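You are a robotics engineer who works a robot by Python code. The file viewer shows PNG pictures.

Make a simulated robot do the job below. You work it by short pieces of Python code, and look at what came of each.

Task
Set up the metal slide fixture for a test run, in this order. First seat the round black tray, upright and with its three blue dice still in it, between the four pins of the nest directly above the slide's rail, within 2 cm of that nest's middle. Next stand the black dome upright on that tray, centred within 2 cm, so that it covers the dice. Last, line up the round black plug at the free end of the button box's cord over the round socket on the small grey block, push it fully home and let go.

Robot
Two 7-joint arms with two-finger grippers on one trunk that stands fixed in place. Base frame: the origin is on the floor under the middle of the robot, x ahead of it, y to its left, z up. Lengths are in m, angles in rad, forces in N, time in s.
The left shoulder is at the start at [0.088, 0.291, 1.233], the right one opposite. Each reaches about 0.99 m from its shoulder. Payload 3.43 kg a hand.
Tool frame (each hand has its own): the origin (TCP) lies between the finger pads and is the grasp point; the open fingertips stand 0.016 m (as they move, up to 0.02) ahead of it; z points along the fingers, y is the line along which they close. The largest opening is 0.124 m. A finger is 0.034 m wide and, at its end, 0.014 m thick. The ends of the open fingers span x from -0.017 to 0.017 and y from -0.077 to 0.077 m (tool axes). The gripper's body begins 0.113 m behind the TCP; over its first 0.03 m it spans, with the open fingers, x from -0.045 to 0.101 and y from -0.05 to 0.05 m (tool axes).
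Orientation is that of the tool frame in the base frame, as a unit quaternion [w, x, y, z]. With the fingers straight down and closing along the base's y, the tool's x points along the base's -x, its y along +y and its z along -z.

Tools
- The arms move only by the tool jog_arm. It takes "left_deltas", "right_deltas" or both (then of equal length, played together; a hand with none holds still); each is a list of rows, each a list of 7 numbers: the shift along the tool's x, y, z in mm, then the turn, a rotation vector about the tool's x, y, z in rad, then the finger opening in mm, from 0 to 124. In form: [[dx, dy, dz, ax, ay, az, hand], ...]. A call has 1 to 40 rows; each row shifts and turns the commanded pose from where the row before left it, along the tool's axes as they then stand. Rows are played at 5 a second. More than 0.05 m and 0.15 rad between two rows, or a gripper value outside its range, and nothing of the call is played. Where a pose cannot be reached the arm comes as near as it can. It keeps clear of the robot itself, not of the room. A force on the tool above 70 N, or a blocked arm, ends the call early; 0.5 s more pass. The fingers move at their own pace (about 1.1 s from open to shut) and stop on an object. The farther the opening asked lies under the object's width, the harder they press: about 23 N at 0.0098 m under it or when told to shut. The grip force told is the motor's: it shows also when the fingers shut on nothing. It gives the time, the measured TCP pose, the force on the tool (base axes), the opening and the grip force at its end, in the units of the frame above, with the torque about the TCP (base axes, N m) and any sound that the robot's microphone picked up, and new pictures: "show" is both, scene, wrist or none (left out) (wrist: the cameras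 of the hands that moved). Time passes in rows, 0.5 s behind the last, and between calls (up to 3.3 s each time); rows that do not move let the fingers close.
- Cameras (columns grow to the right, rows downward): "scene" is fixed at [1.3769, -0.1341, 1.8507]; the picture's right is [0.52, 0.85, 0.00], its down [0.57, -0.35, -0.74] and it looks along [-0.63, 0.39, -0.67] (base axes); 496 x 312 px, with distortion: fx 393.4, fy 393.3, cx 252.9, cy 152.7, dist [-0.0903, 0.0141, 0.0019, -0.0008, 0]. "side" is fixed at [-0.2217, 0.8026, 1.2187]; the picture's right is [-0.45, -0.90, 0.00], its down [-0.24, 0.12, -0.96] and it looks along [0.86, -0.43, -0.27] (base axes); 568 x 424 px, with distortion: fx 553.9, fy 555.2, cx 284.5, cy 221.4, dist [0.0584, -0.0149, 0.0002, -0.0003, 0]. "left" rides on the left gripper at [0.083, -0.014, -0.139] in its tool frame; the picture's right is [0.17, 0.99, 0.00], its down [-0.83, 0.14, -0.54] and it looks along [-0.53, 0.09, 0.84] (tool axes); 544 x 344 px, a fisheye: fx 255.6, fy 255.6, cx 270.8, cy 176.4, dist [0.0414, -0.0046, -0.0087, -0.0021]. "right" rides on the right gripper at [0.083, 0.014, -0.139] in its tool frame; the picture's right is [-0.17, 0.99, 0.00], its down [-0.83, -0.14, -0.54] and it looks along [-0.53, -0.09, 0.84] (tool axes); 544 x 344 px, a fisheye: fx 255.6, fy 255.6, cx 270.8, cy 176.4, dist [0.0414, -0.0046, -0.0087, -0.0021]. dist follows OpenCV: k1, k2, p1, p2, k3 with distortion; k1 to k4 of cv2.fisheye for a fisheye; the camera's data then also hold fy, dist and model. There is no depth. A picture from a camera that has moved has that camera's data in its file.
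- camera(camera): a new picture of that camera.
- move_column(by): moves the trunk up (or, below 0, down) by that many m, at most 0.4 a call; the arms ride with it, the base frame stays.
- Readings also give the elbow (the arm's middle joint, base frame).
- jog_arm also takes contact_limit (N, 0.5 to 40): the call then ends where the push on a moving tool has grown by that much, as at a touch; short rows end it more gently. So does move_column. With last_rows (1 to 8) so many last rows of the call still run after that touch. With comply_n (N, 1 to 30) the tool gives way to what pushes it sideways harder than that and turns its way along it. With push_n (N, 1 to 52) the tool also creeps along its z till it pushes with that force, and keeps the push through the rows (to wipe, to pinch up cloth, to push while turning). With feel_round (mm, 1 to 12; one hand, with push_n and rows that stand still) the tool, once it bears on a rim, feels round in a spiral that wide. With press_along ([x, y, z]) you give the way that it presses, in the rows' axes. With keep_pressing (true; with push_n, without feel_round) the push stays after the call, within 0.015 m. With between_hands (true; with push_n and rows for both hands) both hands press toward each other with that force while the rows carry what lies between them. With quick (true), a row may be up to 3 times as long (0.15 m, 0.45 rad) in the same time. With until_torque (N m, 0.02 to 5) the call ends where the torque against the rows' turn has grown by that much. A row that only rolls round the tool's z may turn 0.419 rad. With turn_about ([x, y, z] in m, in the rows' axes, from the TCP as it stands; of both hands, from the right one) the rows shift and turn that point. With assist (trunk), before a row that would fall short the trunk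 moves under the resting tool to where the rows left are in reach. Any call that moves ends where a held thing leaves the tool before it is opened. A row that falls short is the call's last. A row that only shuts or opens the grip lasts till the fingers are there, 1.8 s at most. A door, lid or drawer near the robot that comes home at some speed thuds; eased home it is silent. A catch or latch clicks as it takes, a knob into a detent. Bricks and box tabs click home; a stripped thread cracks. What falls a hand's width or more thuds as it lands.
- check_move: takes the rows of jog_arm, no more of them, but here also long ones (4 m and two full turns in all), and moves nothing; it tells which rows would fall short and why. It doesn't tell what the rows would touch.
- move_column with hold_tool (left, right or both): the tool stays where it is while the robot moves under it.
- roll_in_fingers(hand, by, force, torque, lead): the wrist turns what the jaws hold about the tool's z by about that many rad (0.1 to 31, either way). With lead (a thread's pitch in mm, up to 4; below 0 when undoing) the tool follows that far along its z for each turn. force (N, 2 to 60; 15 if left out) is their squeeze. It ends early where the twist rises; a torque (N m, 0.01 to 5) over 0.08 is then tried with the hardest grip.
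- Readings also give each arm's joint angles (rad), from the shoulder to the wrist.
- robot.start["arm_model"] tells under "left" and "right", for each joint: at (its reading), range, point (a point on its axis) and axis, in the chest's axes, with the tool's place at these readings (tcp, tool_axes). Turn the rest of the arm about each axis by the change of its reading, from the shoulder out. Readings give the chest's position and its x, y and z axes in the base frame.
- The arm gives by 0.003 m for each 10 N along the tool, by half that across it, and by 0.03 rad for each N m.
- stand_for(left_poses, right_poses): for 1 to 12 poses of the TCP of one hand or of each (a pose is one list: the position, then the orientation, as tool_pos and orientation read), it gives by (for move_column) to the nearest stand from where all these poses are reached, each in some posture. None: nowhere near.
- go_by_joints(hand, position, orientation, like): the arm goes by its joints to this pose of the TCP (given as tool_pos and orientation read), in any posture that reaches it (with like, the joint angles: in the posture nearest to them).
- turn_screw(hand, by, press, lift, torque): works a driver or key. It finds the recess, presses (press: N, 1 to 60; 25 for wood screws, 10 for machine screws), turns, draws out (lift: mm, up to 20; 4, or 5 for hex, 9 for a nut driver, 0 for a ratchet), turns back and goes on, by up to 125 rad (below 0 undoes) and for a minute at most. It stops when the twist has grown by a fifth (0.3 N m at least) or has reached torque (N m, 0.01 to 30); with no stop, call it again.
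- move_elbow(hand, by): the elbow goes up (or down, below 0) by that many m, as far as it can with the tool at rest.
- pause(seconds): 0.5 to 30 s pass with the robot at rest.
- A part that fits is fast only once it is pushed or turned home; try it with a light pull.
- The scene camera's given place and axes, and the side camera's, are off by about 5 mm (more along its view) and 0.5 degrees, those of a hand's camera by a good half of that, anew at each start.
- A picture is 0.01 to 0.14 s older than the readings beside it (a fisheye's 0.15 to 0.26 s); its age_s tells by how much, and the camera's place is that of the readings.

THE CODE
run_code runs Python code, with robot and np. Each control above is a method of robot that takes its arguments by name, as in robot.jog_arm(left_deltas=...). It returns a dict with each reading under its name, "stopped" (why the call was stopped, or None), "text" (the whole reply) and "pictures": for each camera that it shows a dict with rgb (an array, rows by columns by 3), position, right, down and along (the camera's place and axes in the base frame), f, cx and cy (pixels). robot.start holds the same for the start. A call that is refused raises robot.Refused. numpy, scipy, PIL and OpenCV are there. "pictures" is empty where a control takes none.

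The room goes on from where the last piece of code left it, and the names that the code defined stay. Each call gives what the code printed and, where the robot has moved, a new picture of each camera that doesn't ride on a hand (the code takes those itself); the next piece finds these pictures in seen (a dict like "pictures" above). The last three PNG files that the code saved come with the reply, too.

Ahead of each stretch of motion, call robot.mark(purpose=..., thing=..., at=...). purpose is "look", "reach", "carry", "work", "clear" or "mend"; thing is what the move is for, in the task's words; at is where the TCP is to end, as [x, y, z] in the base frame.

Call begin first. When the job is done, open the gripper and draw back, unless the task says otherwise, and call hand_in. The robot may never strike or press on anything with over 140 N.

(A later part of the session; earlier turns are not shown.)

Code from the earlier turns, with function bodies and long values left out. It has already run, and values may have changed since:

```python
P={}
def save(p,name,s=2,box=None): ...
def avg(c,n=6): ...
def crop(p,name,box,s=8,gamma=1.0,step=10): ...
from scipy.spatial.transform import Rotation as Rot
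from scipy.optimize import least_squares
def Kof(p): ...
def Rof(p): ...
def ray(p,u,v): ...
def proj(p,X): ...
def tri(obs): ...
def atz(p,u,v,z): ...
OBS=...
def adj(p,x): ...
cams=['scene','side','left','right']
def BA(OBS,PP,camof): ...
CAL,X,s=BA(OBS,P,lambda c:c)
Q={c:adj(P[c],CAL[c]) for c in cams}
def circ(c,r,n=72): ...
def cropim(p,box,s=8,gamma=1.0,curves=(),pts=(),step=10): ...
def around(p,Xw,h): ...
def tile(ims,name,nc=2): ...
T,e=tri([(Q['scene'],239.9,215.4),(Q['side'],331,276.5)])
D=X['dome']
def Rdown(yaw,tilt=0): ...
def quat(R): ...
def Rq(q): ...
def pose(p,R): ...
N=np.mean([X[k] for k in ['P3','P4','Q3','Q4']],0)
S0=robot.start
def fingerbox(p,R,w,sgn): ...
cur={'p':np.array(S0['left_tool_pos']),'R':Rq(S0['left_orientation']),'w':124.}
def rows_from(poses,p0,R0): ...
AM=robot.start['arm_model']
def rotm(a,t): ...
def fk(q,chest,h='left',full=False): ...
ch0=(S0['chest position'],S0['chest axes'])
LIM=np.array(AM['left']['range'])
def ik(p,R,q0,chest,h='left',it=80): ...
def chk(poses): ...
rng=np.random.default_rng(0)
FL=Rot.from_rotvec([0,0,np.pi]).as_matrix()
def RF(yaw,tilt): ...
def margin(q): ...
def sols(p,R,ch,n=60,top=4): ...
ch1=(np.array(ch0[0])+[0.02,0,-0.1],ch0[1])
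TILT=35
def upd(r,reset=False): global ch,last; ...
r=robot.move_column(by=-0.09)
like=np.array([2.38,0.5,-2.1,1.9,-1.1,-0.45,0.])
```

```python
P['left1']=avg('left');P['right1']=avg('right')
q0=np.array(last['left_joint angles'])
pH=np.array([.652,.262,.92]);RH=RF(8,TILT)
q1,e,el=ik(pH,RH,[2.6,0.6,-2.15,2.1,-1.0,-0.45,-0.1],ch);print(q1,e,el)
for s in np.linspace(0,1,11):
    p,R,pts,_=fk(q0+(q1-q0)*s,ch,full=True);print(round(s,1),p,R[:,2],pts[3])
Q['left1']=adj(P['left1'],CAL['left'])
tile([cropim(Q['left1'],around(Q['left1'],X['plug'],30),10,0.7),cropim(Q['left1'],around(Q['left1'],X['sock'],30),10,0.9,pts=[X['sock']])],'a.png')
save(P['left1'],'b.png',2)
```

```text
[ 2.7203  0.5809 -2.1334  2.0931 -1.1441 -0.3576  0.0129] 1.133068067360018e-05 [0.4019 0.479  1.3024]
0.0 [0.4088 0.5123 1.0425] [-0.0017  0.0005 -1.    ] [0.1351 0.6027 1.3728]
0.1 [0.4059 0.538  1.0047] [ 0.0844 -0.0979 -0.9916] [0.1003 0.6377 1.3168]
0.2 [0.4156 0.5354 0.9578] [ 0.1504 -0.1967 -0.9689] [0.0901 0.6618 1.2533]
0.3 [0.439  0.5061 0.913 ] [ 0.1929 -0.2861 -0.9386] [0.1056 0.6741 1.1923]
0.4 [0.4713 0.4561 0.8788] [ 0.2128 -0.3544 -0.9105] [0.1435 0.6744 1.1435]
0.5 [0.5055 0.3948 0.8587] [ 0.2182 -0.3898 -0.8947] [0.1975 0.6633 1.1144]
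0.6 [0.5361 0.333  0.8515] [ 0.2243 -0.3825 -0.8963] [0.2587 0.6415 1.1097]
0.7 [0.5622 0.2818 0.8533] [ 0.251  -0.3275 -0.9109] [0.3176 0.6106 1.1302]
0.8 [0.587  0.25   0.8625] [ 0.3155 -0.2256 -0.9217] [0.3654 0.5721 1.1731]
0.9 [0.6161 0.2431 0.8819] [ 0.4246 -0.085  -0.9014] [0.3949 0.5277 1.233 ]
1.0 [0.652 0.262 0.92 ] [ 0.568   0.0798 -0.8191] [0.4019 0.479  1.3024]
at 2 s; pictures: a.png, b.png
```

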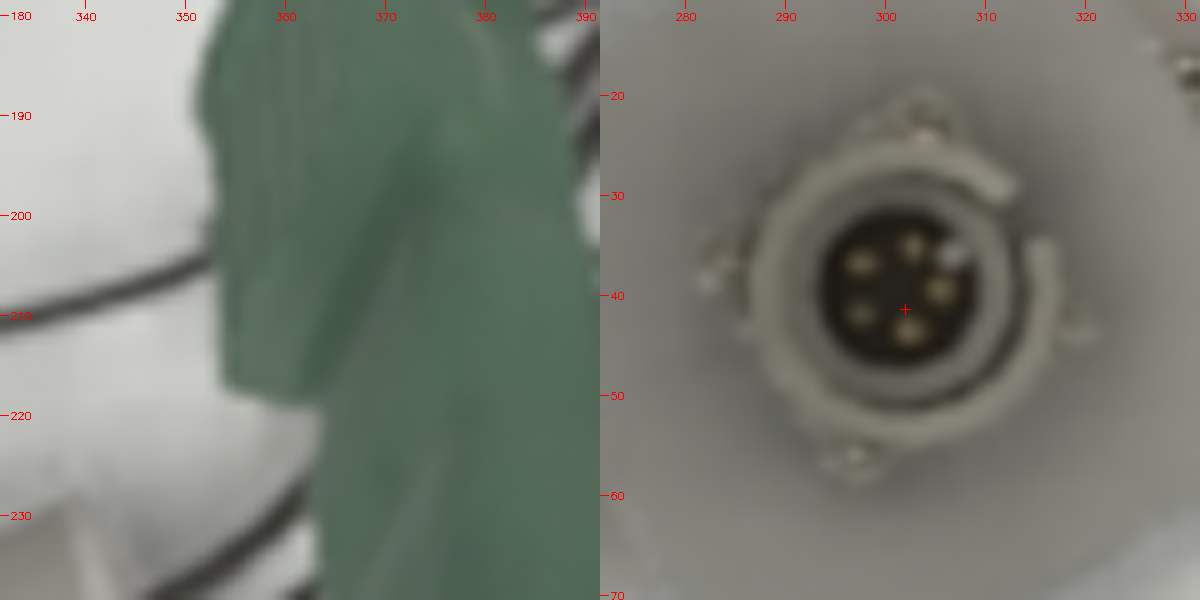

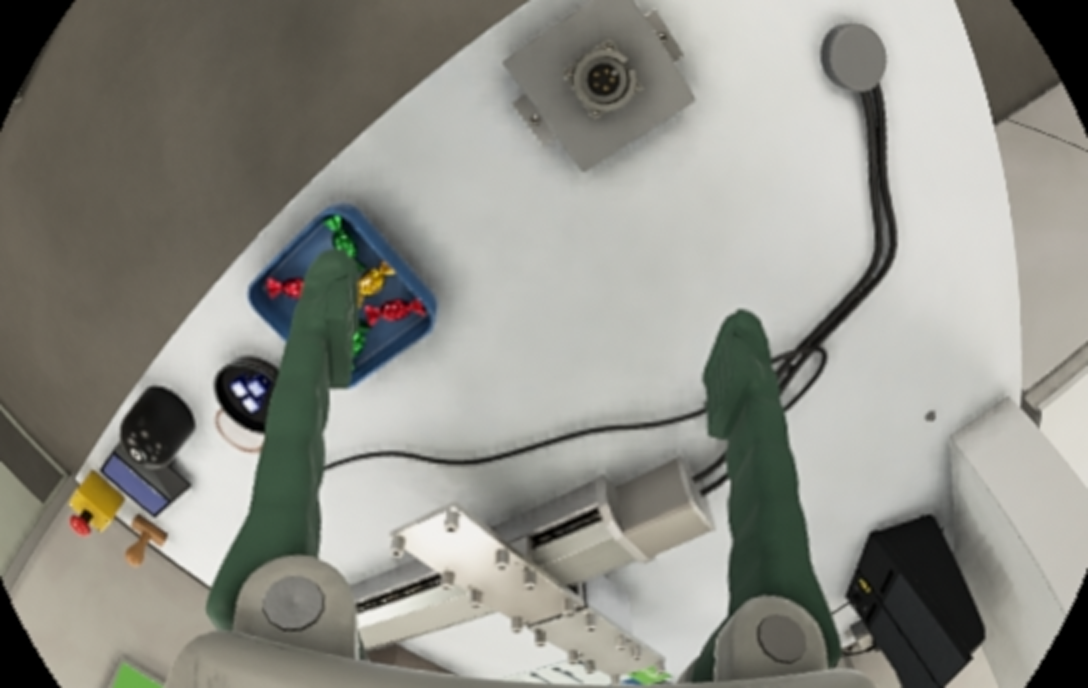

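```python
def lowest(p,R): return min((p+R@np.array([a,b,.018]))[2] for a in(-.017,.017) for b in (-.077,.077))
for pH,yaw in [([.652,.262,.97],5),([.66,.27,1.0],5),([.66,.27,.98],0)]:
  for like in ([2.7,0.6,-2.0,2.1,-1.2,-0.35,-0.1],[2.8,0.5,-2.3,2.1,-1.,-0.35,-0.1]):
    q1,e,el=ik(np.array(pH),RF(yaw,TILT),like,ch);print(pH,q1,round(e,4))
    print([round(lowest(*fk(q0+(q1-q0)*s,ch)),3).item() for s in np.linspace(0,1,11)],min(fk(q0+(q1-q0)*s,ch)[0][2] for s in np.linspace(0,1,21)))
```

```text
[0.652, 0.262, 0.97] [ 2.747   0.6494 -1.9935  2.0931 -1.2404 -0.2691 -0.0831] 0.0001
[1.024, 0.985, 0.94, 0.9, 0.876, 0.857, 0.843, 0.843, 0.858, 0.887, 0.945] 0.884816721552782
[0.652, 0.262, 0.97] [ 2.9171  0.563  -2.2473  2.108  -1.0322 -0.2188 -0.0417] 0.0001
[1.024, 0.98, 0.93, 0.889, 0.869, 0.858, 0.845, 0.843, 0.856, 0.882, 0.945] 0.8867272844315847
[0.66, 0.27, 1.0] [ 2.7952  0.6667 -1.9744  2.0549 -1.2573 -0.2018 -0.1351] 0.0002
[1.024, 0.988, 0.946, 0.909, 0.888, 0.871, 0.859, 0.861, 0.88, 0.913, 0.975] 0.9003375876134566
[0.66, 0.27, 1.0] [ 2.9667  0.5842 -2.2327  2.0705 -1.0496 -0.1457 -0.0926] 0.0
[1.024, 0.982, 0.935, 0.898, 0.88, 0.871, 0.86, 0.861, 0.877, 0.908, 0.976] 0.9015864800786216
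[0.66, 0.27, 0.98] [ 2.757   0.7139 -1.9858  2.0728 -1.1898 -0.2415 -0.2508] 0.0002
[1.024, 0.988, 0.946, 0.91, 0.888, 0.863, 0.849, 0.851, 0.866, 0.897, 0.955] 0.8947614091865583
[0.66, 0.27, 0.98] [ 2.9352  0.6273 -2.255   2.0871 -0.9816 -0.1894 -0.2057] 0.0
[1.024, 0.982, 0.935, 0.898, 0.879, 0.862, 0.85, 0.85, 0.864, 0.892, 0.956] 0.8950899660474332
at 2 s; pictures: none, as the robot has not moved
```

```python
def seq(tilt,yt,yn,yd):
    return [([.53,.39,1.0],Rdown(-90),112),([.652,.262,.92],RF(yt,tilt),112),([.657,.262,.829],RF(yt,tilt),112),([.68,.3,.95],RF(yt,tilt),112),([N[0],N[1],.95],RF(yn,tilt),112),([N[0]+.004,N[1]+.004,.9],RF(yn,tilt),112),
     ([N[0]-.02,N[1]-.02,.96],RF(yn,tilt),112),([.717,.124,.94],RF(yd,tilt),112),([.717,.124,.84],RF(yd,tilt),112),([.717,.15,.97],RF(yd,tilt),112),([N[0],N[1],.97],RF(20,tilt),112),([N[0],N[1],.92],RF(20,tilt),112)]
for tilt in (35,42):
  for yt,yn,yd in [(0,43,-30),(-15,40,-45),(-30,40,-60)]:
    print(tilt,yt,yn,yd,chk(seq(tilt,yt,yn,yd)))
def best(p,R,ch,seed,n=25):
    B=None
    for k in range(n):
        q,e,el=ik(np.array(p,float),R,np.clip(np.array(seed)+rng.normal(0,.35,7),LIM[:,0],LIM[:,1]),ch,it=50)
        if e<1e-3 and q[1]>1.57 and (B is None or margin(q)>B[-1]): B=np.r_[q,el,margin(q)]
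    return None if B is None else np.round(B,2)
seed=[-0.7,2.45,1.1,1.3,-1.1,-0.2,-0.4]
for tilt in (35,42):
    for nm,p,ys in [('tray',[.657,.262,.829],(0,-20,-40)),('nest',[N[0],N[1],.9],(-45,0,20,35,45)),('dome',[.717,.124,.84],(-30,-50,-70))]:
        for y in ys: print(tilt,nm,y,best(p,RF(y,tilt),ch,seed))
```

```text
35 0 43 -30 left hand would fall short: row 8, 9 (row 8: joint 2 at its end (1 is at the shoulder); short by 0.015 m and 0.052 rad; another posture of the arm reaches the last pose; with assist the robot looks for a place from which the rows are in reach)
35 -15 40 -45 every row is in reach
35 -30 40 -60 every row is in reach
42 0 43 -30 every row is in reach
42 -15 40 -45 every row is in reach
42 -30 40 -60 every row is in reach
35 tray 0 [-0.91  2.39  1.38  2.02 -1.2  -0.62 -0.37  0.41  0.53  1.15  0.17]
35 tray -20 [-0.83  2.25  1.24  2.02 -0.85 -0.44 -0.92  0.37  0.57  1.17  0.31]
35 tray -40 [-0.75  2.2   1.11  1.94 -0.66 -0.15 -1.35  0.35  0.59  1.18  0.37]
35 nest -45 None
35 nest 0 [-0.84  2.3   1.4   0.95 -0.93  0.03 -1.43  0.38  0.56  1.17  0.27]
35 nest 20 [-0.83  2.36  1.39  0.99 -1.01 -0.2  -1.04  0.4   0.54  1.18  0.21]
35 nest 35 [-0.94  2.45  1.66  0.87 -1.18 -0.47 -0.91  0.42  0.51  1.15  0.12]
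35 nest 45 [-0.94  2.54  1.67  0.74 -1.24 -0.54 -0.77  0.44  0.48  1.16  0.02]
35 dome -30 None
35 dome -50 [-1.01  2.52  1.55  1.63 -0.9  -0.13 -1.49  0.43  0.49  1.13  0.05]
35 dome -70 [-0.96  2.55  1.45  1.46 -0.86  0.2  -1.86  0.44  0.48  1.14  0.01]
42 tray 0 [-0.92  2.37  1.32  2.09 -1.11 -0.8  -0.37  0.4   0.54  1.15  0.19]
42 tray -20 [-0.8   2.21  1.11  2.09 -0.63 -0.56 -1.    0.35  0.58  1.17  0.36]
42 tray -40 [-0.73  2.14  1.    1.98 -0.44 -0.19 -1.42  0.33  0.6   1.18  0.42]
42 nest -45 [-0.91  2.48  0.71  0.32  0.    1.18 -1.46  0.42  0.51  1.13  0.08]
42 nest 0 [-0.77  2.21  1.19  1.15 -0.69  0.   -1.29  0.35  0.58  1.18  0.36]
42 nest 20 [-0.85  2.27  1.39  1.17 -0.89 -0.34 -1.    0.37  0.56  1.17  0.3 ]
42 nest 35 [-0.92  2.38  1.52  1.08 -1.07 -0.53 -0.78  0.4   0.53  1.16  0.19]
42 nest 45 [-1.05  2.47  1.85  0.93 -1.2  -0.79 -0.77  0.42  0.51  1.12  0.1 ]
42 dome -30 [-0.98  2.51  1.42  1.82 -0.77 -0.48 -1.09  0.43  0.49  1.13  0.06]
42 dome -50 [-1.02  2.45  1.46  1.71 -0.69 -0.15 -1.52  0.42  0.51  1.12  0.12]
42 dome -70 [-1.    2.48  1.45  1.51 -0.72  0.22 -1.87  0.43  0.5   1.13  0.08]
at 2 s; pictures: scene, side
```

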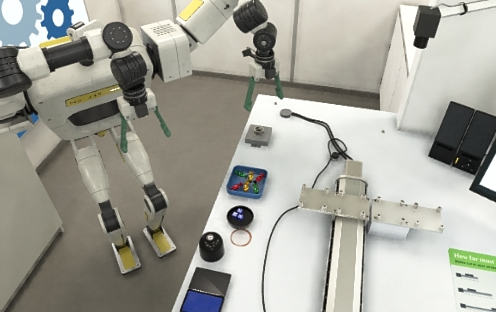

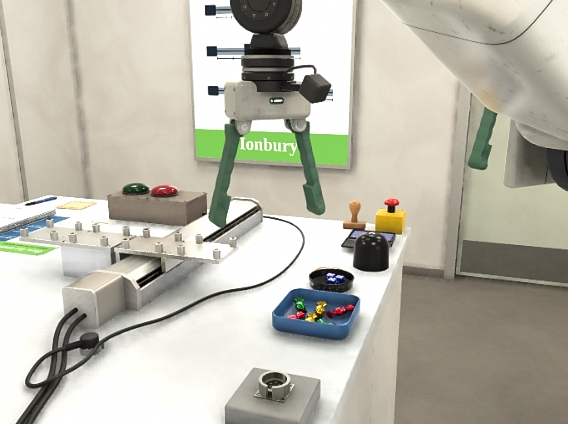

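```python
TILT=42
from scipy.spatial.transform import Slerp
from scipy.special import comb
def bez(Pts):
    Pts=np.array(Pts,float);n=len(Pts)-1
    return lambda s: sum(comb(n,i)*s**i*(1-s)**(n-i)*Pts[i] for i in range(n+1))
def slerp(R0,R1):
    rv=Rot.from_matrix(R1@R0.T).as_rotvec(); return lambda s: Rot.from_rotvec(rv*s).as_matrix()@R0
def plan(fp,fR,fw,v=0.04,om=0.13,ease=2):
    ss=np.linspace(0,1,201);ps=[fp(s) for s in ss];Rs=[fR(s) for s in ss]
    d=[max(np.linalg.norm(ps[i+1]-ps[i])/v,np.linalg.norm(Rot.from_matrix(Rs[i].T@Rs[i+1]).as_rotvec())/om,1e-9) for i in range(200)]
    c=np.r_[0,np.cumsum(d)];n=1
    while True:
        wt=np.array([min(1,(i+1)/(ease+1),(n-i)/(ease+1)) for i in range(n)])
        if wt.sum()>=c[-1]: break
        n+=1
    u=np.interp(np.cumsum(wt)/wt.sum()*c[-1],c,ss)
    return [(fp(s),fR(s),float(fw(s))) for s in u]
def line(p1,R1=None,w=None,via=(),p0=None,R0=None,w0=None,**k):
    p0=cur['p'] if p0 is None else np.array(p0,float);R0=cur['R'] if R0 is None else R0;w0=cur['w'] if w0 is None else w0
    R1=R0 if R1 is None else R1; w=w0 if w is None else w
    return plan(bez([p0,*via,p1]),slerp(R0,R1),lambda s:w,**k)
def brief(r):
    print({k:r[k] for k in r if k in('stopped','time_s') or k.startswith('left') or k not in S0})
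def run(poses,check=True,**k):
    rows=rows_from(poses,cur['p'],cur['R'])
    if check:
        t=robot.check_move(left_deltas=rows)['text']
        if 'every row' not in t: raise Exception(t)
    r=robot.jog_arm(left_deltas=rows,**k);upd(r)
    cur['p'],cur['R'],cur['w']=np.array(poses[-1][0],float),poses[-1][1],poses[-1][2]
    print('rows',len(rows),'err mm',(np.array(r['left_tool_pos'])-cur['p'])*1000,'rot',Rot.from_matrix(Rq(r['left_orientation'])@cur['R'].T).as_rotvec())
    brief(r)
    if r['stopped']: upd(r,True)
    return r
pH=np.array([.652,.262,.885]);R0=cur['R'].copy();dR0=slerp(R0@Rdown(0).T,np.eye(3))
fR=lambda s: dR0(s)@Rot.from_rotvec([0,-np.radians(TILT)*s**1.5,0]).as_matrix()@Rdown(-180*s)
print(np.abs(fR(1)-RF(0,TILT)).max())
ps=plan(bez([cur['p'],[.62,.30,1.0],pH]),fR,lambda s:112,om=0.145)
robot.mark(purpose='reach',thing='round black tray',at=[0.656,0.262,0.830])
r=run(ps)
P['left2']=avg('left');Q['left2']=adj(P['left2'],CAL['left'])
tile([cropim(Q['left2'],(0,0,544,344),2.5,0.7,[circ(T,0.0435),circ([D[0],D[1],.804],.038)],[T,D],step=50)],'a.png',1)
```

```text
2.220446049250313e-16
rows 25 err mm [ 0.  -1.  -0.3] rot [-0.001  -0.0035  0.0082]
{'stopped': None, 'time_s': 7.2, 'left_tool_pos': [0.652, 0.261, 0.8847], 'left_orientation': [-0.001, 0.933, 0.004, 0.36], 'left_force': [0.1, -0.1, -0.5], 'left_wrist_torque': [0.02, 0.03, 0.0], 'left_gripper_width': 0.1119, 'left_grip_force': 0.0, 'left_joint angles': [-0.553, 2.463, 1.009, 2.164, -1.028, -0.641, -0.183], 'left_elbow': [0.402, 0.5089, 1.2545], "left joints allow a turn about the tool's z of": [2.793, -3.142]}
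at 7 s; pictures: scene, side, a.png
```

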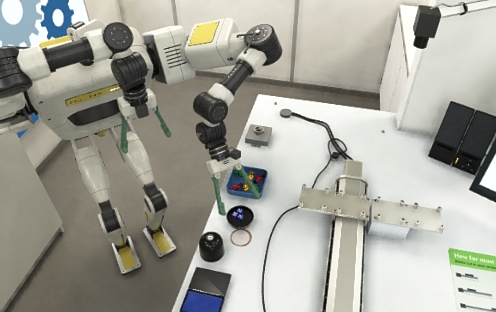

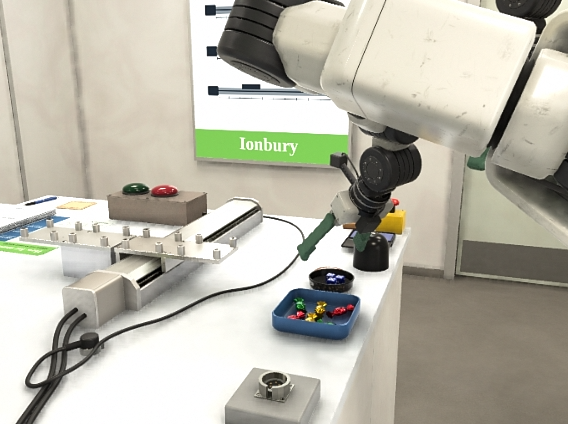

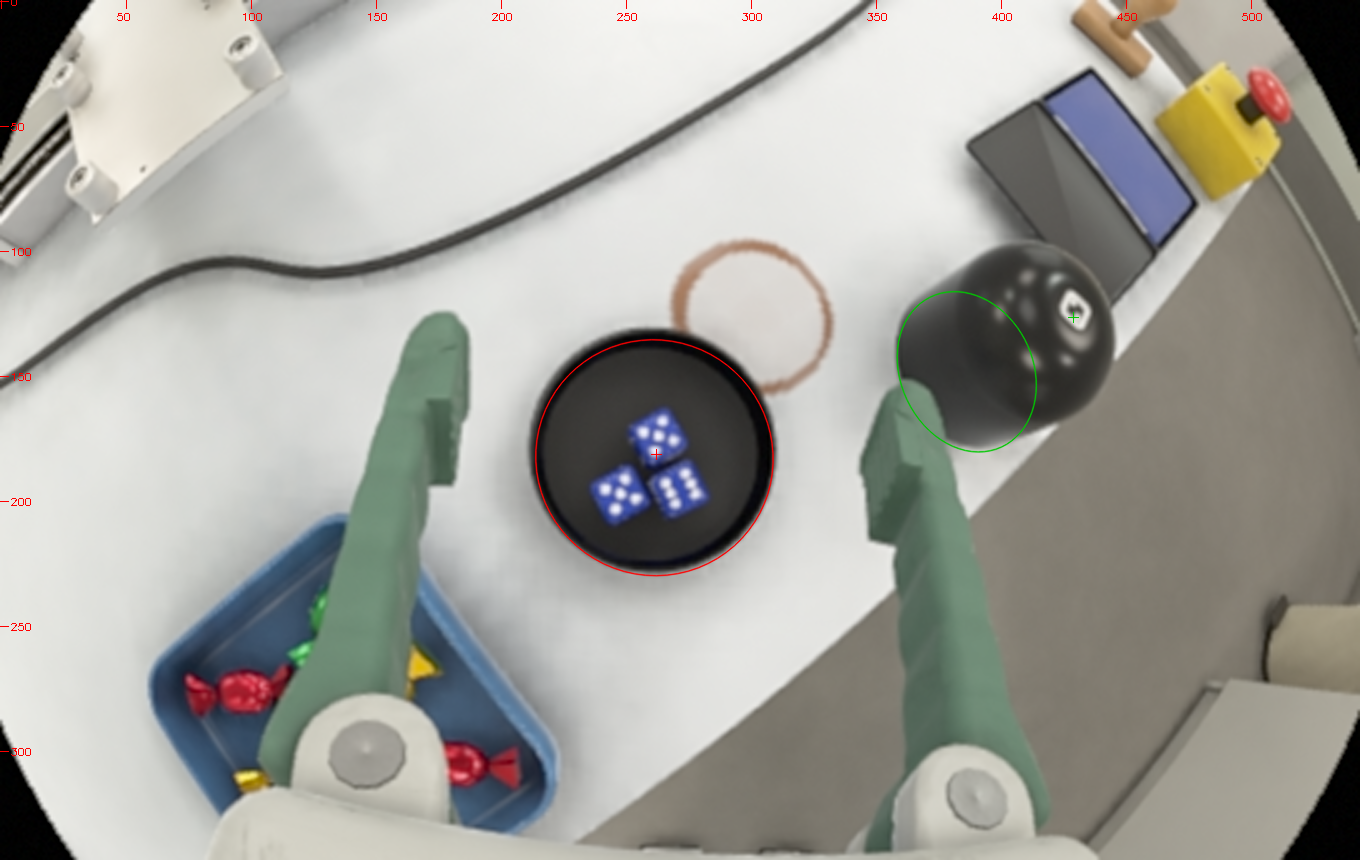

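```python
def px(X_,Y_,s,box=(0,0)): return (box[0]+X_/s-.5,box[1]+Y_/s-.5)
for k,xy in dict(dome=(1075,310),ring=(752,317),P1=(80,183),Q1=(241,51),P2=(62,79),ink=(966,146)).items(): OBS[k]['left2']=px(*xy,2.5)
OBS['tray']=dict(scene=(239.9,215.4),side=(331,276.5),left2=px(652,449,2.5))
OBS['sock']['left1']=(301.9,39.7)
for k,xy in dict(A=(503,63),B=(584,171),C=(696,98),P1=(452,527),Q1=(396,553),dome=(136,452),ink=(190,484)).items(): OBS[k]['left1']=px(*xy,2)
def camof(c): return c.rstrip('0123456789')
def BA2(OBS):
    names=list(OBS);pics=sorted({c for o in OBS.values() for c in o});hp=[c for c in pics if camof(c) in('left','right')];o0=24+6*len(hp)
    x0=np.r_[np.zeros(o0),np.concatenate([tri([(P[c],*uv) for c,uv in OBS[k].items()])[0] for k in names])]
    def mk(x): return {c:adj(P[c],x[6*cams.index(camof(c)):][:6]+(x[24+6*hp.index(c):][:6] if c in hp else 0)) for c in pics}
    def f(x):
        QQ=mk(x); r=[];XX=x[o0:].reshape(-1,3)
        for c in pics:
            idx=[i for i,k in enumerate(names) if c in OBS[k]]
            r+=list(((proj(QQ[c],XX[idx])-np.array([OBS[names[i]][c] for i in idx]))/0.45).ravel())
        for i,c in enumerate(cams):
            s=1 if i<2 else 0.55
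            r+=list(x[6*i:6*i+3]/(np.array([.003,.003,.005])*s))+list(x[6*i+3:6*i+6]/(0.005*s))
        for i in range(len(hp)): r+=list(x[24+6*i:][:3]/.0007)+list(x[27+6*i:][:3]/.002)
        return np.array(r)
    s=least_squares(f,x0,x_scale=0.003)
    return {c:s.x[6*i:6*i+6] for i,c in enumerate(cams)},dict(zip(names,s.x[o0:].reshape(-1,3))),mk(s.x),s
CAL,X,Q,s=BA2(OBS);print(s.cost,np.abs(s.fun).max())
for c in CAL: print(c,CAL[c])
for k in X: print(k,X[k])
T=X['tray'];N=np.mean([X[k] for k in ['P3','P4','Q3','Q4']],0);D=X['dome']
print('diam',np.linalg.norm(atz(Q['left2'],*px(529,450,2.5),T[2])-atz(Q['left2'],*px(775,450,2.5),T[2])))
for xy in [(657,436),(620,494),(680,489),(610,527),(589,484),(668,520),(711,500)]: d=atz(Q['left2'],*px(*xy,2.5),T[2]-.001)-T;print(d,np.hypot(*d[:2]))
```

```text
26.041829011234984 1.8134075780806647
scene [ 0.0012  0.0017  0.0041  0.0032 -0.0045 -0.0032]
side [-0.0004  0.001   0.0001 -0.0015 -0.0013  0.0056]
left [ 0.0014  0.0008 -0.003   0.0016  0.0017  0.0008]
right [-0.0005  0.0007  0.0013  0.0008 -0.0012 -0.0009]
dome [0.7175 0.124  0.8776]
sock [0.3305 0.5404 0.8479]
A [0.3306 0.4746 0.83  ]
B [0.3956 0.5406 0.8295]
C [0.3293 0.6056 0.8304]
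P1 [0.7073 0.48   0.895 ]
P2 [0.76   0.5324 0.8947]
P3 [0.7923 0.5658 0.8951]
P4 [0.8448 0.618  0.8947]
P5 [0.8789 0.6522 0.8945]
Q1 [0.7599 0.4271 0.8958]
Q2 [0.8132 0.4794 0.8948]
Q3 [0.8452 0.513  0.8949]
Q4 [0.8976 0.5655 0.8949]
Q5 [0.9311 0.5998 0.8949]
ink [0.8263 0.1309 0.8183]
stamp [ 0.9813 -0.0061  0.8662]
plug [0.5943 0.723  0.8264]
ring [0.7197 0.2276 0.8025]
tray [0.6553 0.2624 0.8225]
diam 0.08964837413187599
[ 0.0052 -0.0011 -0.001 ] 0.005285665251390805
[-0.0175  0.0093 -0.001 ] 0.019831345786596934
[-0.0128 -0.0118 -0.001 ] 0.017408630282689342
[-0.0297  0.0112 -0.001 ] 0.03171106904507915
[-0.0156  0.0207 -0.001 ] 0.02590811797809037
[-0.0244 -0.009  -0.001 ] 0.02600042652605306
[-0.0152 -0.0235 -0.001 ] 0.02799037209079681
at 7 s; pictures: none, as the robot has not moved
```

```python
pT=np.array([.6565,.2626,.8285])
r=run(line(pT,v=0.022))
def look(name,n=5):
    P[name]=avg(camof(name),n);Q[name]=adj(P[name],CAL[camof(name)]);return Q[name]
a=look('left3');b=look('side3');c=look('scene3')
tile([cropim(a,(130,70,400,290),4,0.7,[circ(T,0.0448)],[T,r['left_tool_pos']],step=20)],'a.png',1)
tile([cropim(b,around(b,T,45),7,0.7),cropim(c,around(c,T,35),9,0.7)],'b.png')
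```

```text
rows 5 err mm [ 2.4 -0.3 -1.8] rot [-0.0012 -0.0016 -0.0026]
{'stopped': None, 'time_s': 8.7, 'left_tool_pos': [0.6589, 0.2623, 0.8267], 'left_orientation': [0.001, 0.933, -0.001, 0.359], 'left_force': [0.9, 0.7, -0.8], 'left_wrist_torque': [-0.01, 0.01, 0.01], 'left_gripper_width': 0.1119, 'left_grip_force': 0.0, 'left_joint angles': [-0.723, 2.44, 1.04, 2.1, -0.944, -0.75, -0.312], 'left_elbow': [0.408, 0.5158, 1.2008], "left joints allow a turn about the tool's z of": [2.618, -3.316]}
at 9 s; pictures: scene, side, a.png, b.png
```

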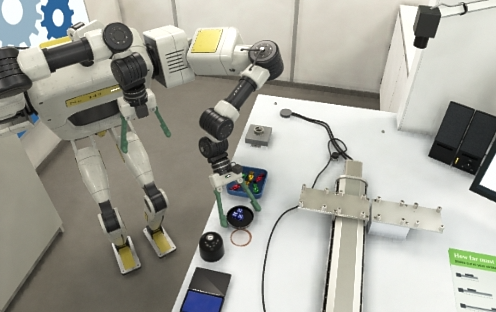

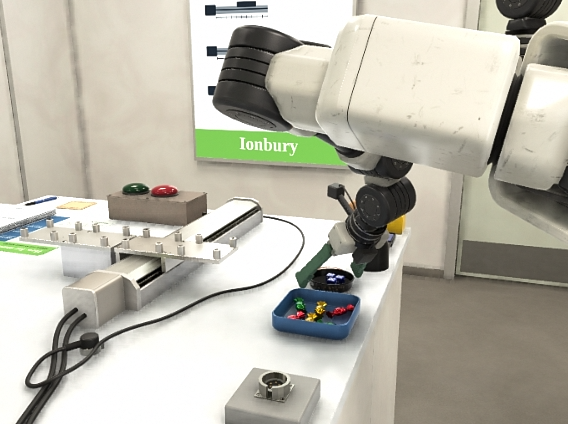

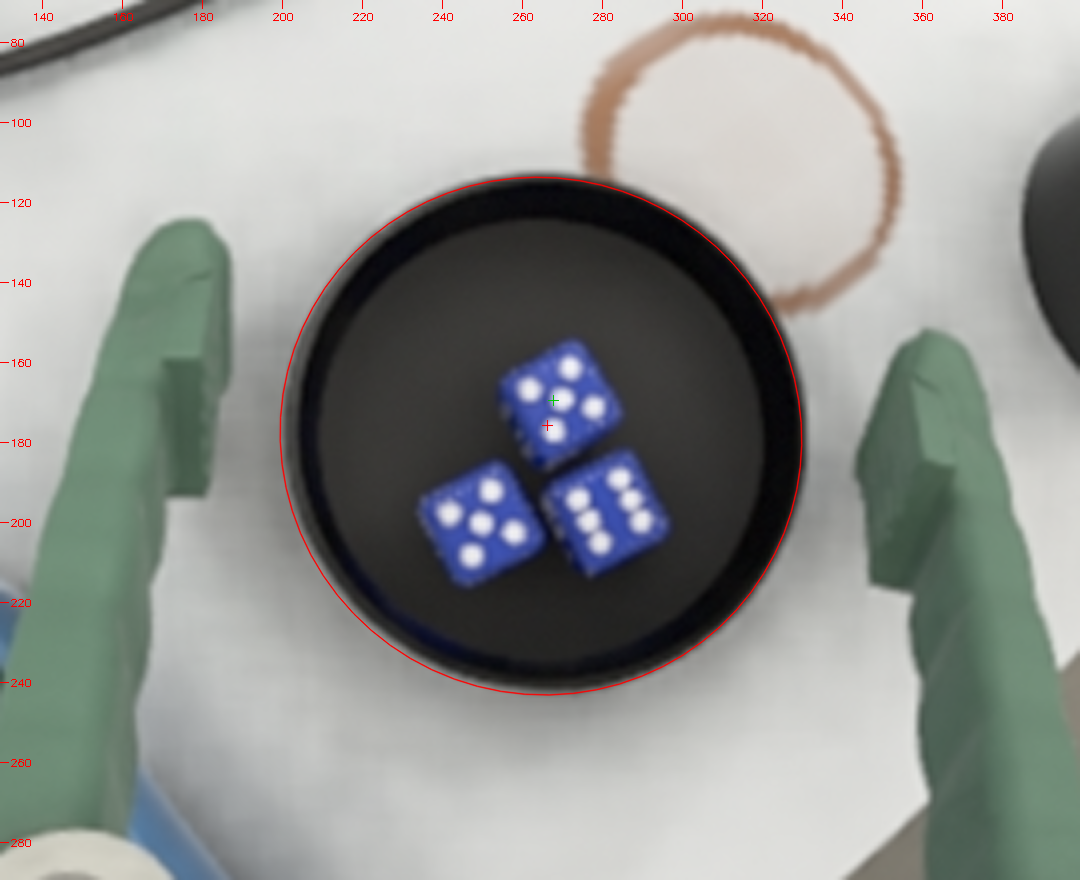

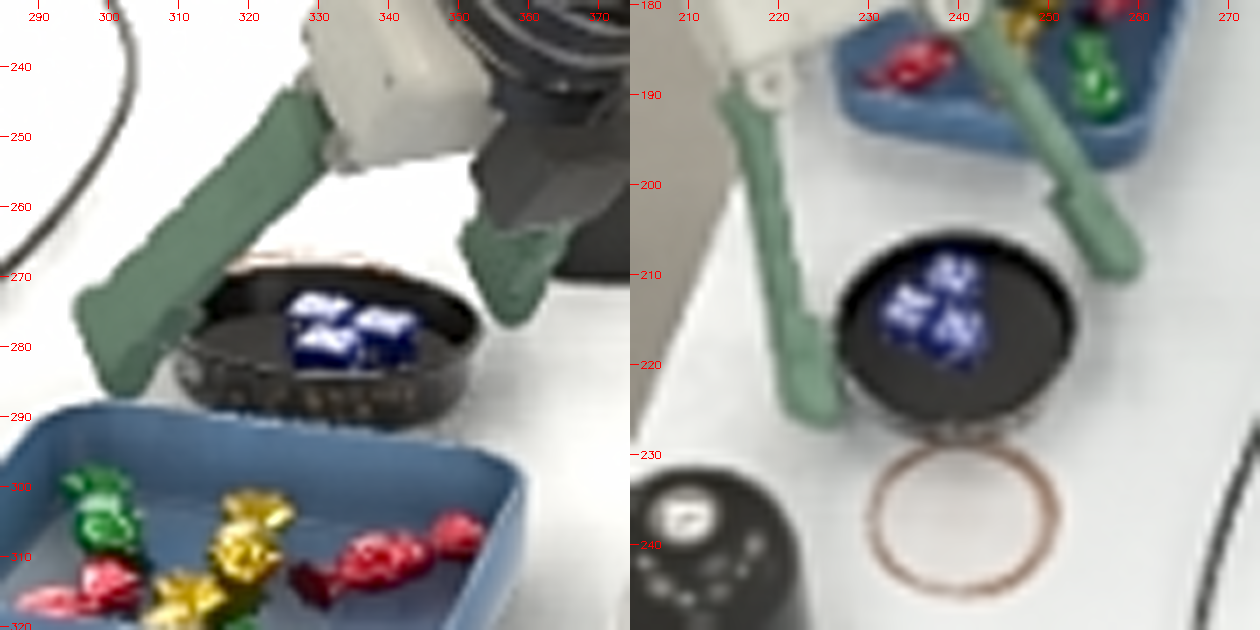

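```python
r=run([(cur['p'],cur['R'],79.)])
a=look('left4');b=look('side4')
tile([cropim(a,(130,70,400,290),3,0.7,[circ(T,0.0445)],[T,r['left_tool_pos']],step=20),cropim(b,around(b,T,45),7,0.7)],'a.png')
```

```text
rows 1 err mm [ 2.5 -0.2 -1.6] rot [-0.0019 -0.0035 -0.0007]
{'stopped': None, 'time_s': 9.4, 'left_tool_pos': [0.659, 0.2624, 0.8269], 'left_orientation': [0.001, 0.933, 0.0, 0.36], 'left_force': [-0.6, -0.8, 0.3], 'left_mean force': [0.19, 0.02, 0.03], 'left_wrist_torque': [-0.02, -0.07, 0.03], 'left_gripper_width': 0.0889, 'left_grip_force': 21.3, 'left_joint angles': [-0.723, 2.44, 1.04, 2.1, -0.942, -0.752, -0.314], 'left_elbow': [0.408, 0.5158, 1.2008], 'right_mean force': [0.01, 0.03, -0.01], "left joints allow a turn about the tool's z of": [2.618, -3.316]}
at 9 s; pictures: scene, side, a.png
```

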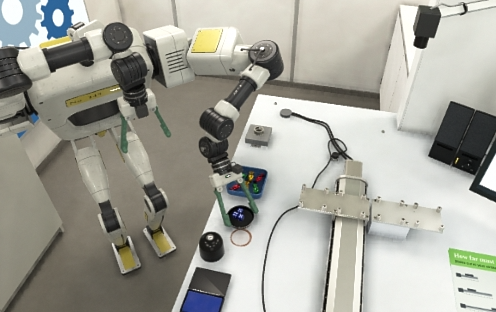

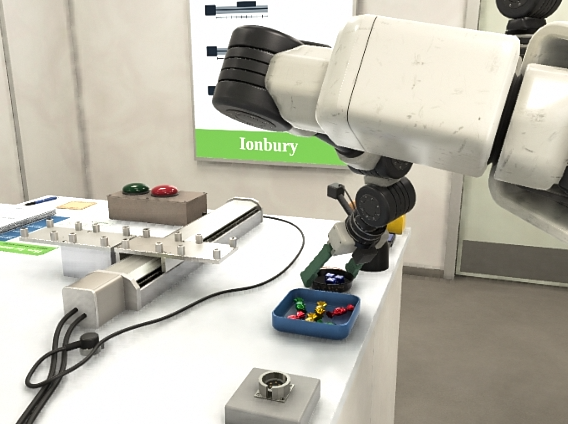

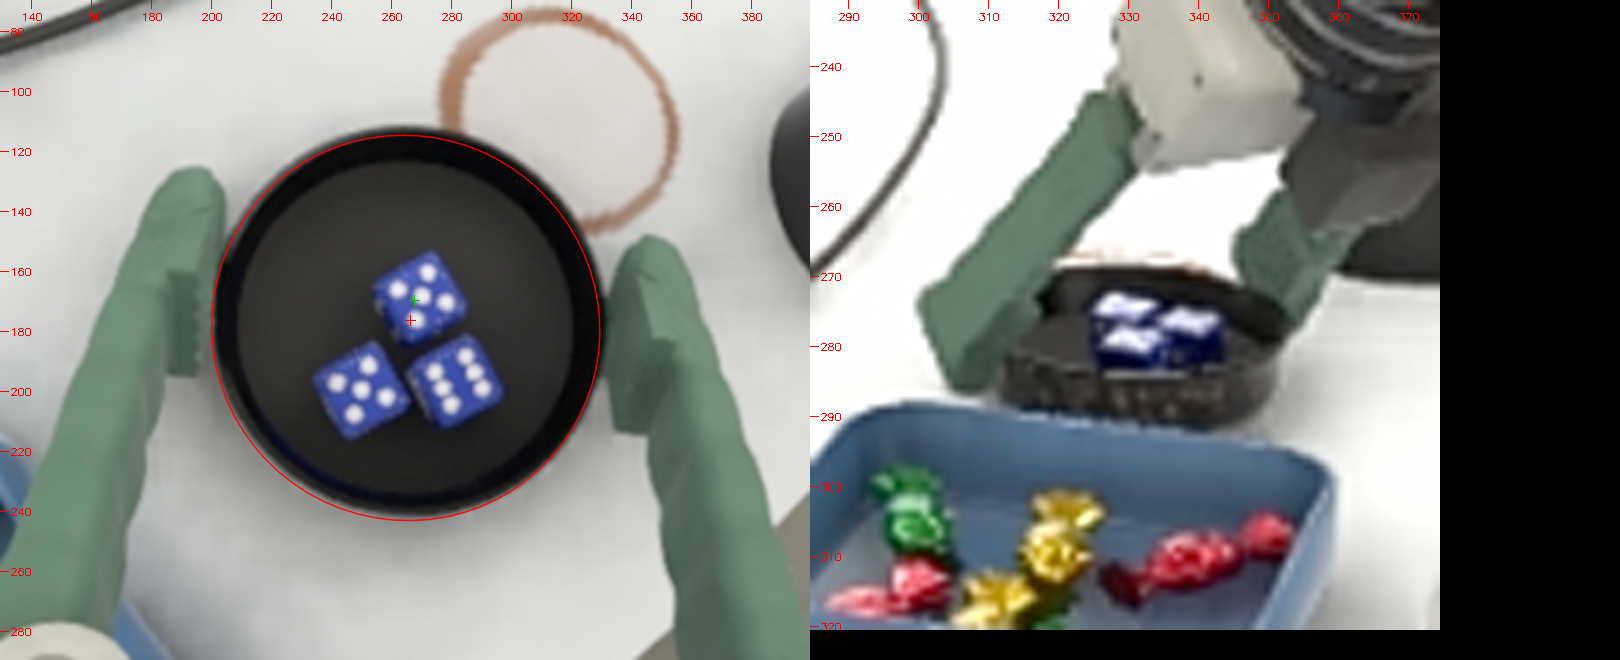

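```python
YN=40
fw=np.array([np.cos(np.radians(YN)),np.sin(np.radians(YN)),0])
pN=np.array([N[0],N[1],.934])+.002*fw
p0=cur['p'].copy();fp=bez([p0,p0+[0,0,.15],[.69,.32,.975],[pN[0]-.01,pN[1]-.02,.975],pN])
ps=plan(fp,lambda s:RF(YN*np.clip((s-.15)/.8,0,1),TILT),lambda s:79.,v=0.028,om=0.1,ease=3)
print(np.array([p for p,_,_ in ps]))
robot.mark(purpose='carry',thing='round black tray',at=[float(pN[0]),float(pN[1]),0.903])
r=run(ps)
a=look('left5');b=look('side5');c=look('scene5')
pins=[X[k] for k in ['P3','P4','Q3','Q4']]
tile([cropim(a,(130,50,400,290),4.5,0.9,[],pins,step=20)],'a.png',1)
tile([cropim(b,around(b,N,55),7,0.9,[],pins),cropim(c,around(c,N,40),9,0.9,[],pins)],'b.png')
```

```text
[[0.6565 0.2626 0.8351]
 [0.6568 0.263  0.8484]
 [0.6577 0.2647 0.8682]
 [0.6608 0.2698 0.894 ]
 [0.667  0.2799 0.9176]
 [0.6768 0.2958 0.9363]
 [0.689  0.3154 0.949 ]
 [0.7024 0.3368 0.9571]
 [0.7163 0.3589 0.962 ]
 [0.7303 0.3812 0.9649]
 [0.7445 0.4036 0.9662]
 [0.7586 0.426  0.9664]
 [0.7728 0.4484 0.9657]
 [0.7869 0.4708 0.964 ]
 [0.801  0.4931 0.9613]
 [0.815  0.5153 0.9575]
 [0.8287 0.5373 0.9519]
 [0.8386 0.5533 0.9456]
 [0.8444 0.5631 0.939 ]
 [0.8465 0.5669 0.934 ]]
rows 20 err mm [-158.9147 -255.6671   11.7   ] rot [-0.009  -0.0005 -0.5363]
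{'stopped': 'stopped in row 7 (left hand): the held thing left the tool; the commanded pose is now the measured one', 'time_s': 11.1, 'left_tool_pos': [0.6876, 0.3112, 0.9457], 'left_orientation': [-0.025, 0.931, 0.077, 0.356], 'left_force': [0.5, 0.0, -0.3], 'left_wrist_torque': [-0.02, 0.0, 0.0], 'left_gripper_width': 0.0789, 'left_grip_force': 0.0, 'left_joint angles': [-0.483, 2.407, 1.11, 2.053, -1.182, -0.485, -0.15], 'left_elbow': [0.3806, 0.5272, 1.2697], "left joints allow a turn about the tool's z of": [2.793, -3.142], 'stopped in row 7 (left hand)': 'the held thing left the tool; the commanded pose is now the measured one'}
at 11 s; pictures: scene, side, a.png, b.png
```

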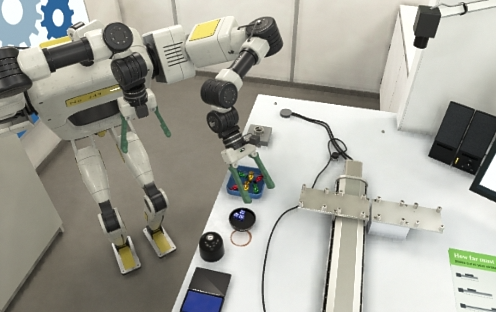

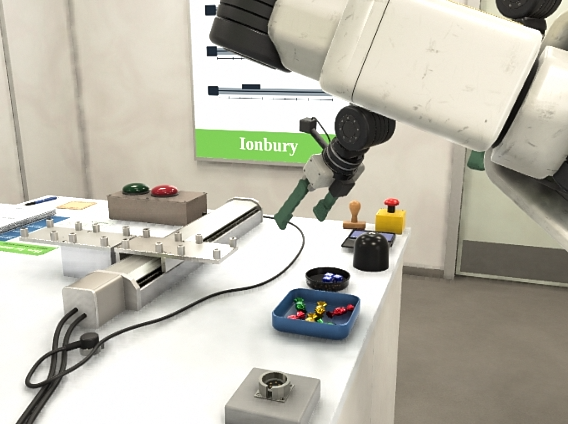

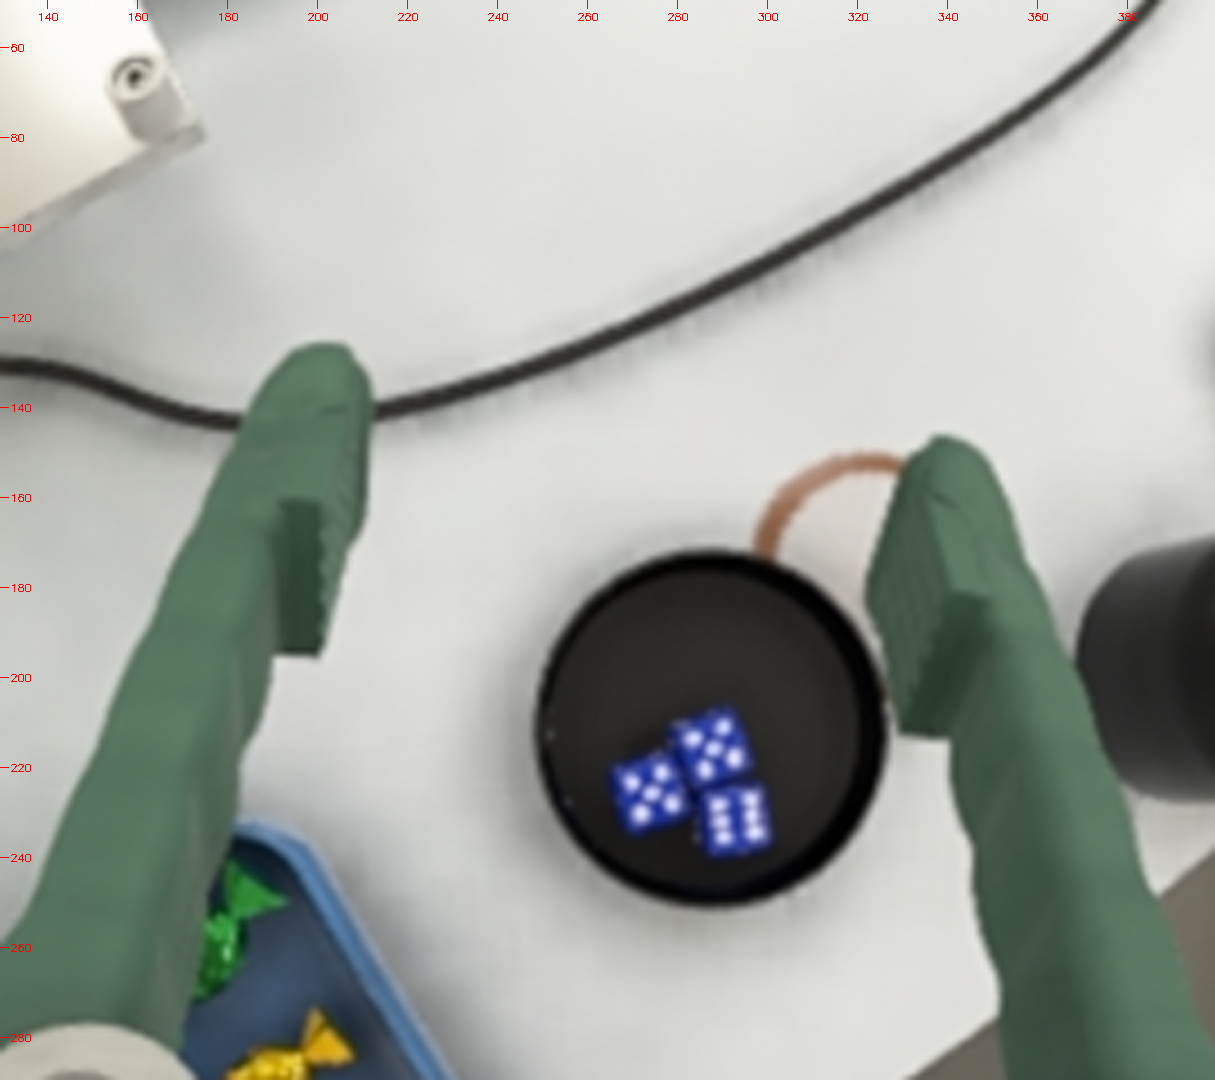

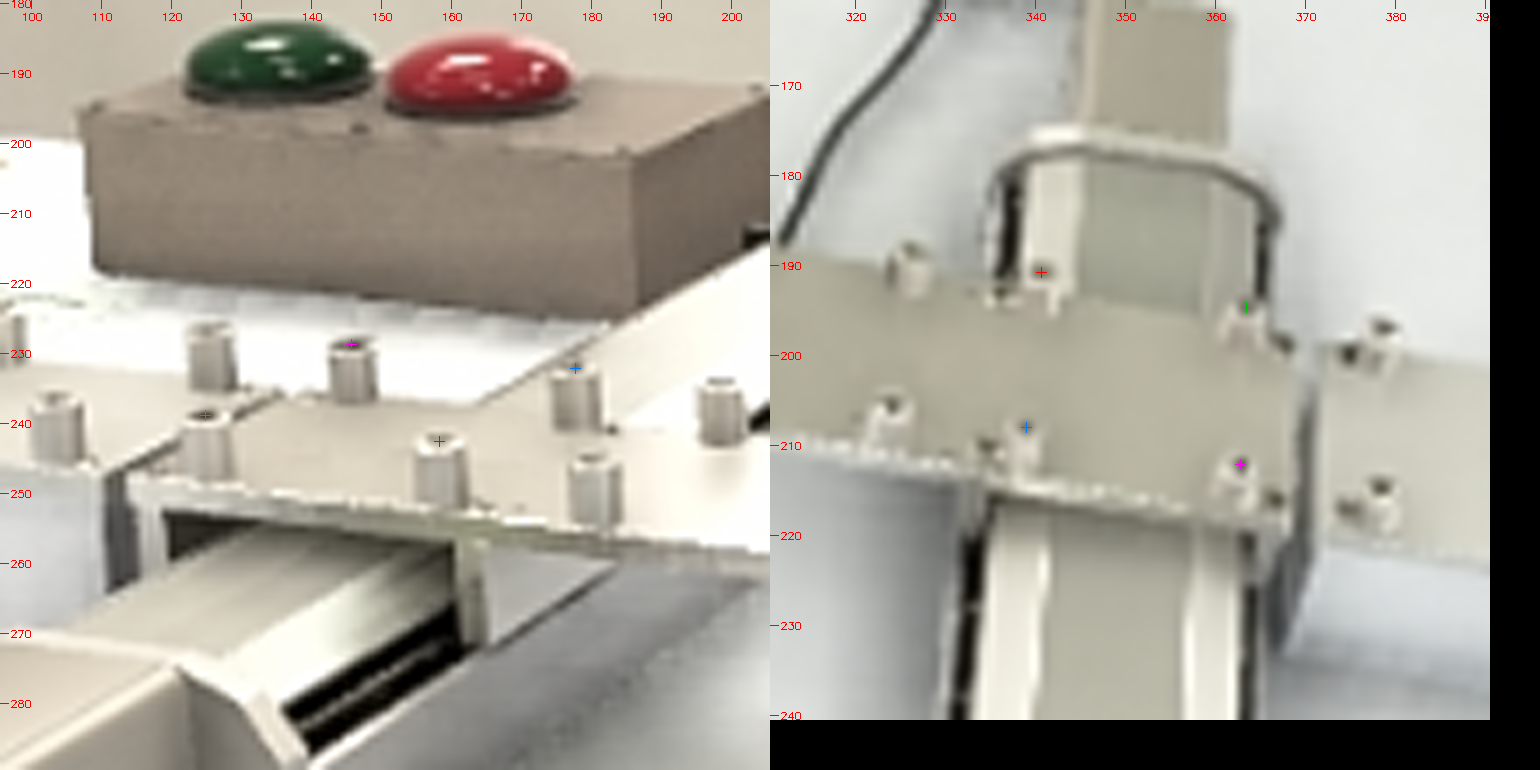

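```python
print(last['text'])
a=Q['left5']
T2=atz(a,*px(711,728,4.5,(130,50)),T[2]);print('tray now',T2,T2-T)
def toolcam(a,r):
    p=np.array(r['left_tool_pos']);R=Rq(r['left_orientation']);q=dict(a);q['position']=R.T@(a['position']-p)
    for k in('right','down','along'): q[k]=R.T@np.array(a[k])
    return q
TC=toolcam(a,last);print(TC['position'])
def sym(uv1,uv2):
    o1,d1=ray(TC,*uv1);o2,d2=ray(TC,*uv2);m=np.array([1,-1,1]);o2=o2*m;d2=d2*m
    A=np.c_[d1,-d2];t=np.linalg.lstsq(A,o2-o1,rcond=None)[0];return (o1+t[0]*d1+o2+t[1]*d2)/2,np.linalg.norm(o1+t[0]*d1-o2-t[1]*d2)
for u,v in [((321,503),(950,597)),((320,657),(903,735)),((362,405),(915,480)),((366,515),(868,600))]:
    print(sym(px(*u,4.5,(130,50)),px(*v,4.5,(130,50))))
tile([cropim(Q[n],bx,8,0.8) for n in('left4','left5') for bx in [(165,115,235,205),(305,135,375,225)]],'a.png',4)
tile([cropim(Q[n],(290,250,365,300),10,0.55) for n in('side','side3','side4','side5')],'b.png')
tile([cropim(Q['side5'],(265,150,365,240),8,0.8),cropim(Q['scene5'],(215,135,290,210),10,0.8)],'c.png')
```

```text
time_s: 11.1
left_tool_pos: [0.6876, 0.3112, 0.9457]
left_orientation: [-0.025, 0.931, 0.077, 0.356]
left_force: [0.5, 0.0, -0.3]
left_wrist_torque: [-0.02, 0.0, 0.0]
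left_gripper_width: 0.0789
left_grip_force: 0.0
left_joint angles: [-0.483, 2.407, 1.11, 2.053, -1.182, -0.485, -0.15]
left_elbow: [0.3806, 0.5272, 1.2697]
right_tool_pos: [0.4285, 0.0682, 1.0745]
right_orientation: [0.001, 0.0, 1.0, 0.001]
right_force: [-0.4, -1.0, 0.9]
right_wrist_torque: [-0.01, 0.0, 0.0]
right_gripper_width: 0.124
right_grip_force: 0.0
right_joint angles: [2.873, -0.105, -1.539, 1.642, -1.463, 0.667, -2.918]
right_elbow: [0.3956, -0.2178, 1.3889]
left joints allow a turn about the tool's z of: [2.793, -3.142]
trunk travel left (down, up): [-0.298, 0.293]
chest position: [0.086, 0.001, 1.1593]
chest axes: [[0.8119, -0.0002, -0.5838], [0.0, 1.0, -0.0002], [0.5838, 0.0002, 0.8119]]
stopped in row 7 (left hand): the held thing left the tool; the commanded pose is now the measured one
tray now [0.6739 0.2692 0.8225] [0.0186 0.0068 0.    ]
[ 0.0853 -0.0118 -0.1419]
(array([ 0.0205, -0.0356, -0.0353]), np.float64(0.000496675842728998))
(array([ 0.0029, -0.0345, -0.0395]), np.float64(0.00021154995378259352))
(array([ 0.0221, -0.0359, -0.0114]), np.float64(0.0010183509570088798))
(array([ 0.0042, -0.0347, -0.0112]), np.float64(0.0018959690801806945))
at 11 s; pictures: b.png, c.png
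```

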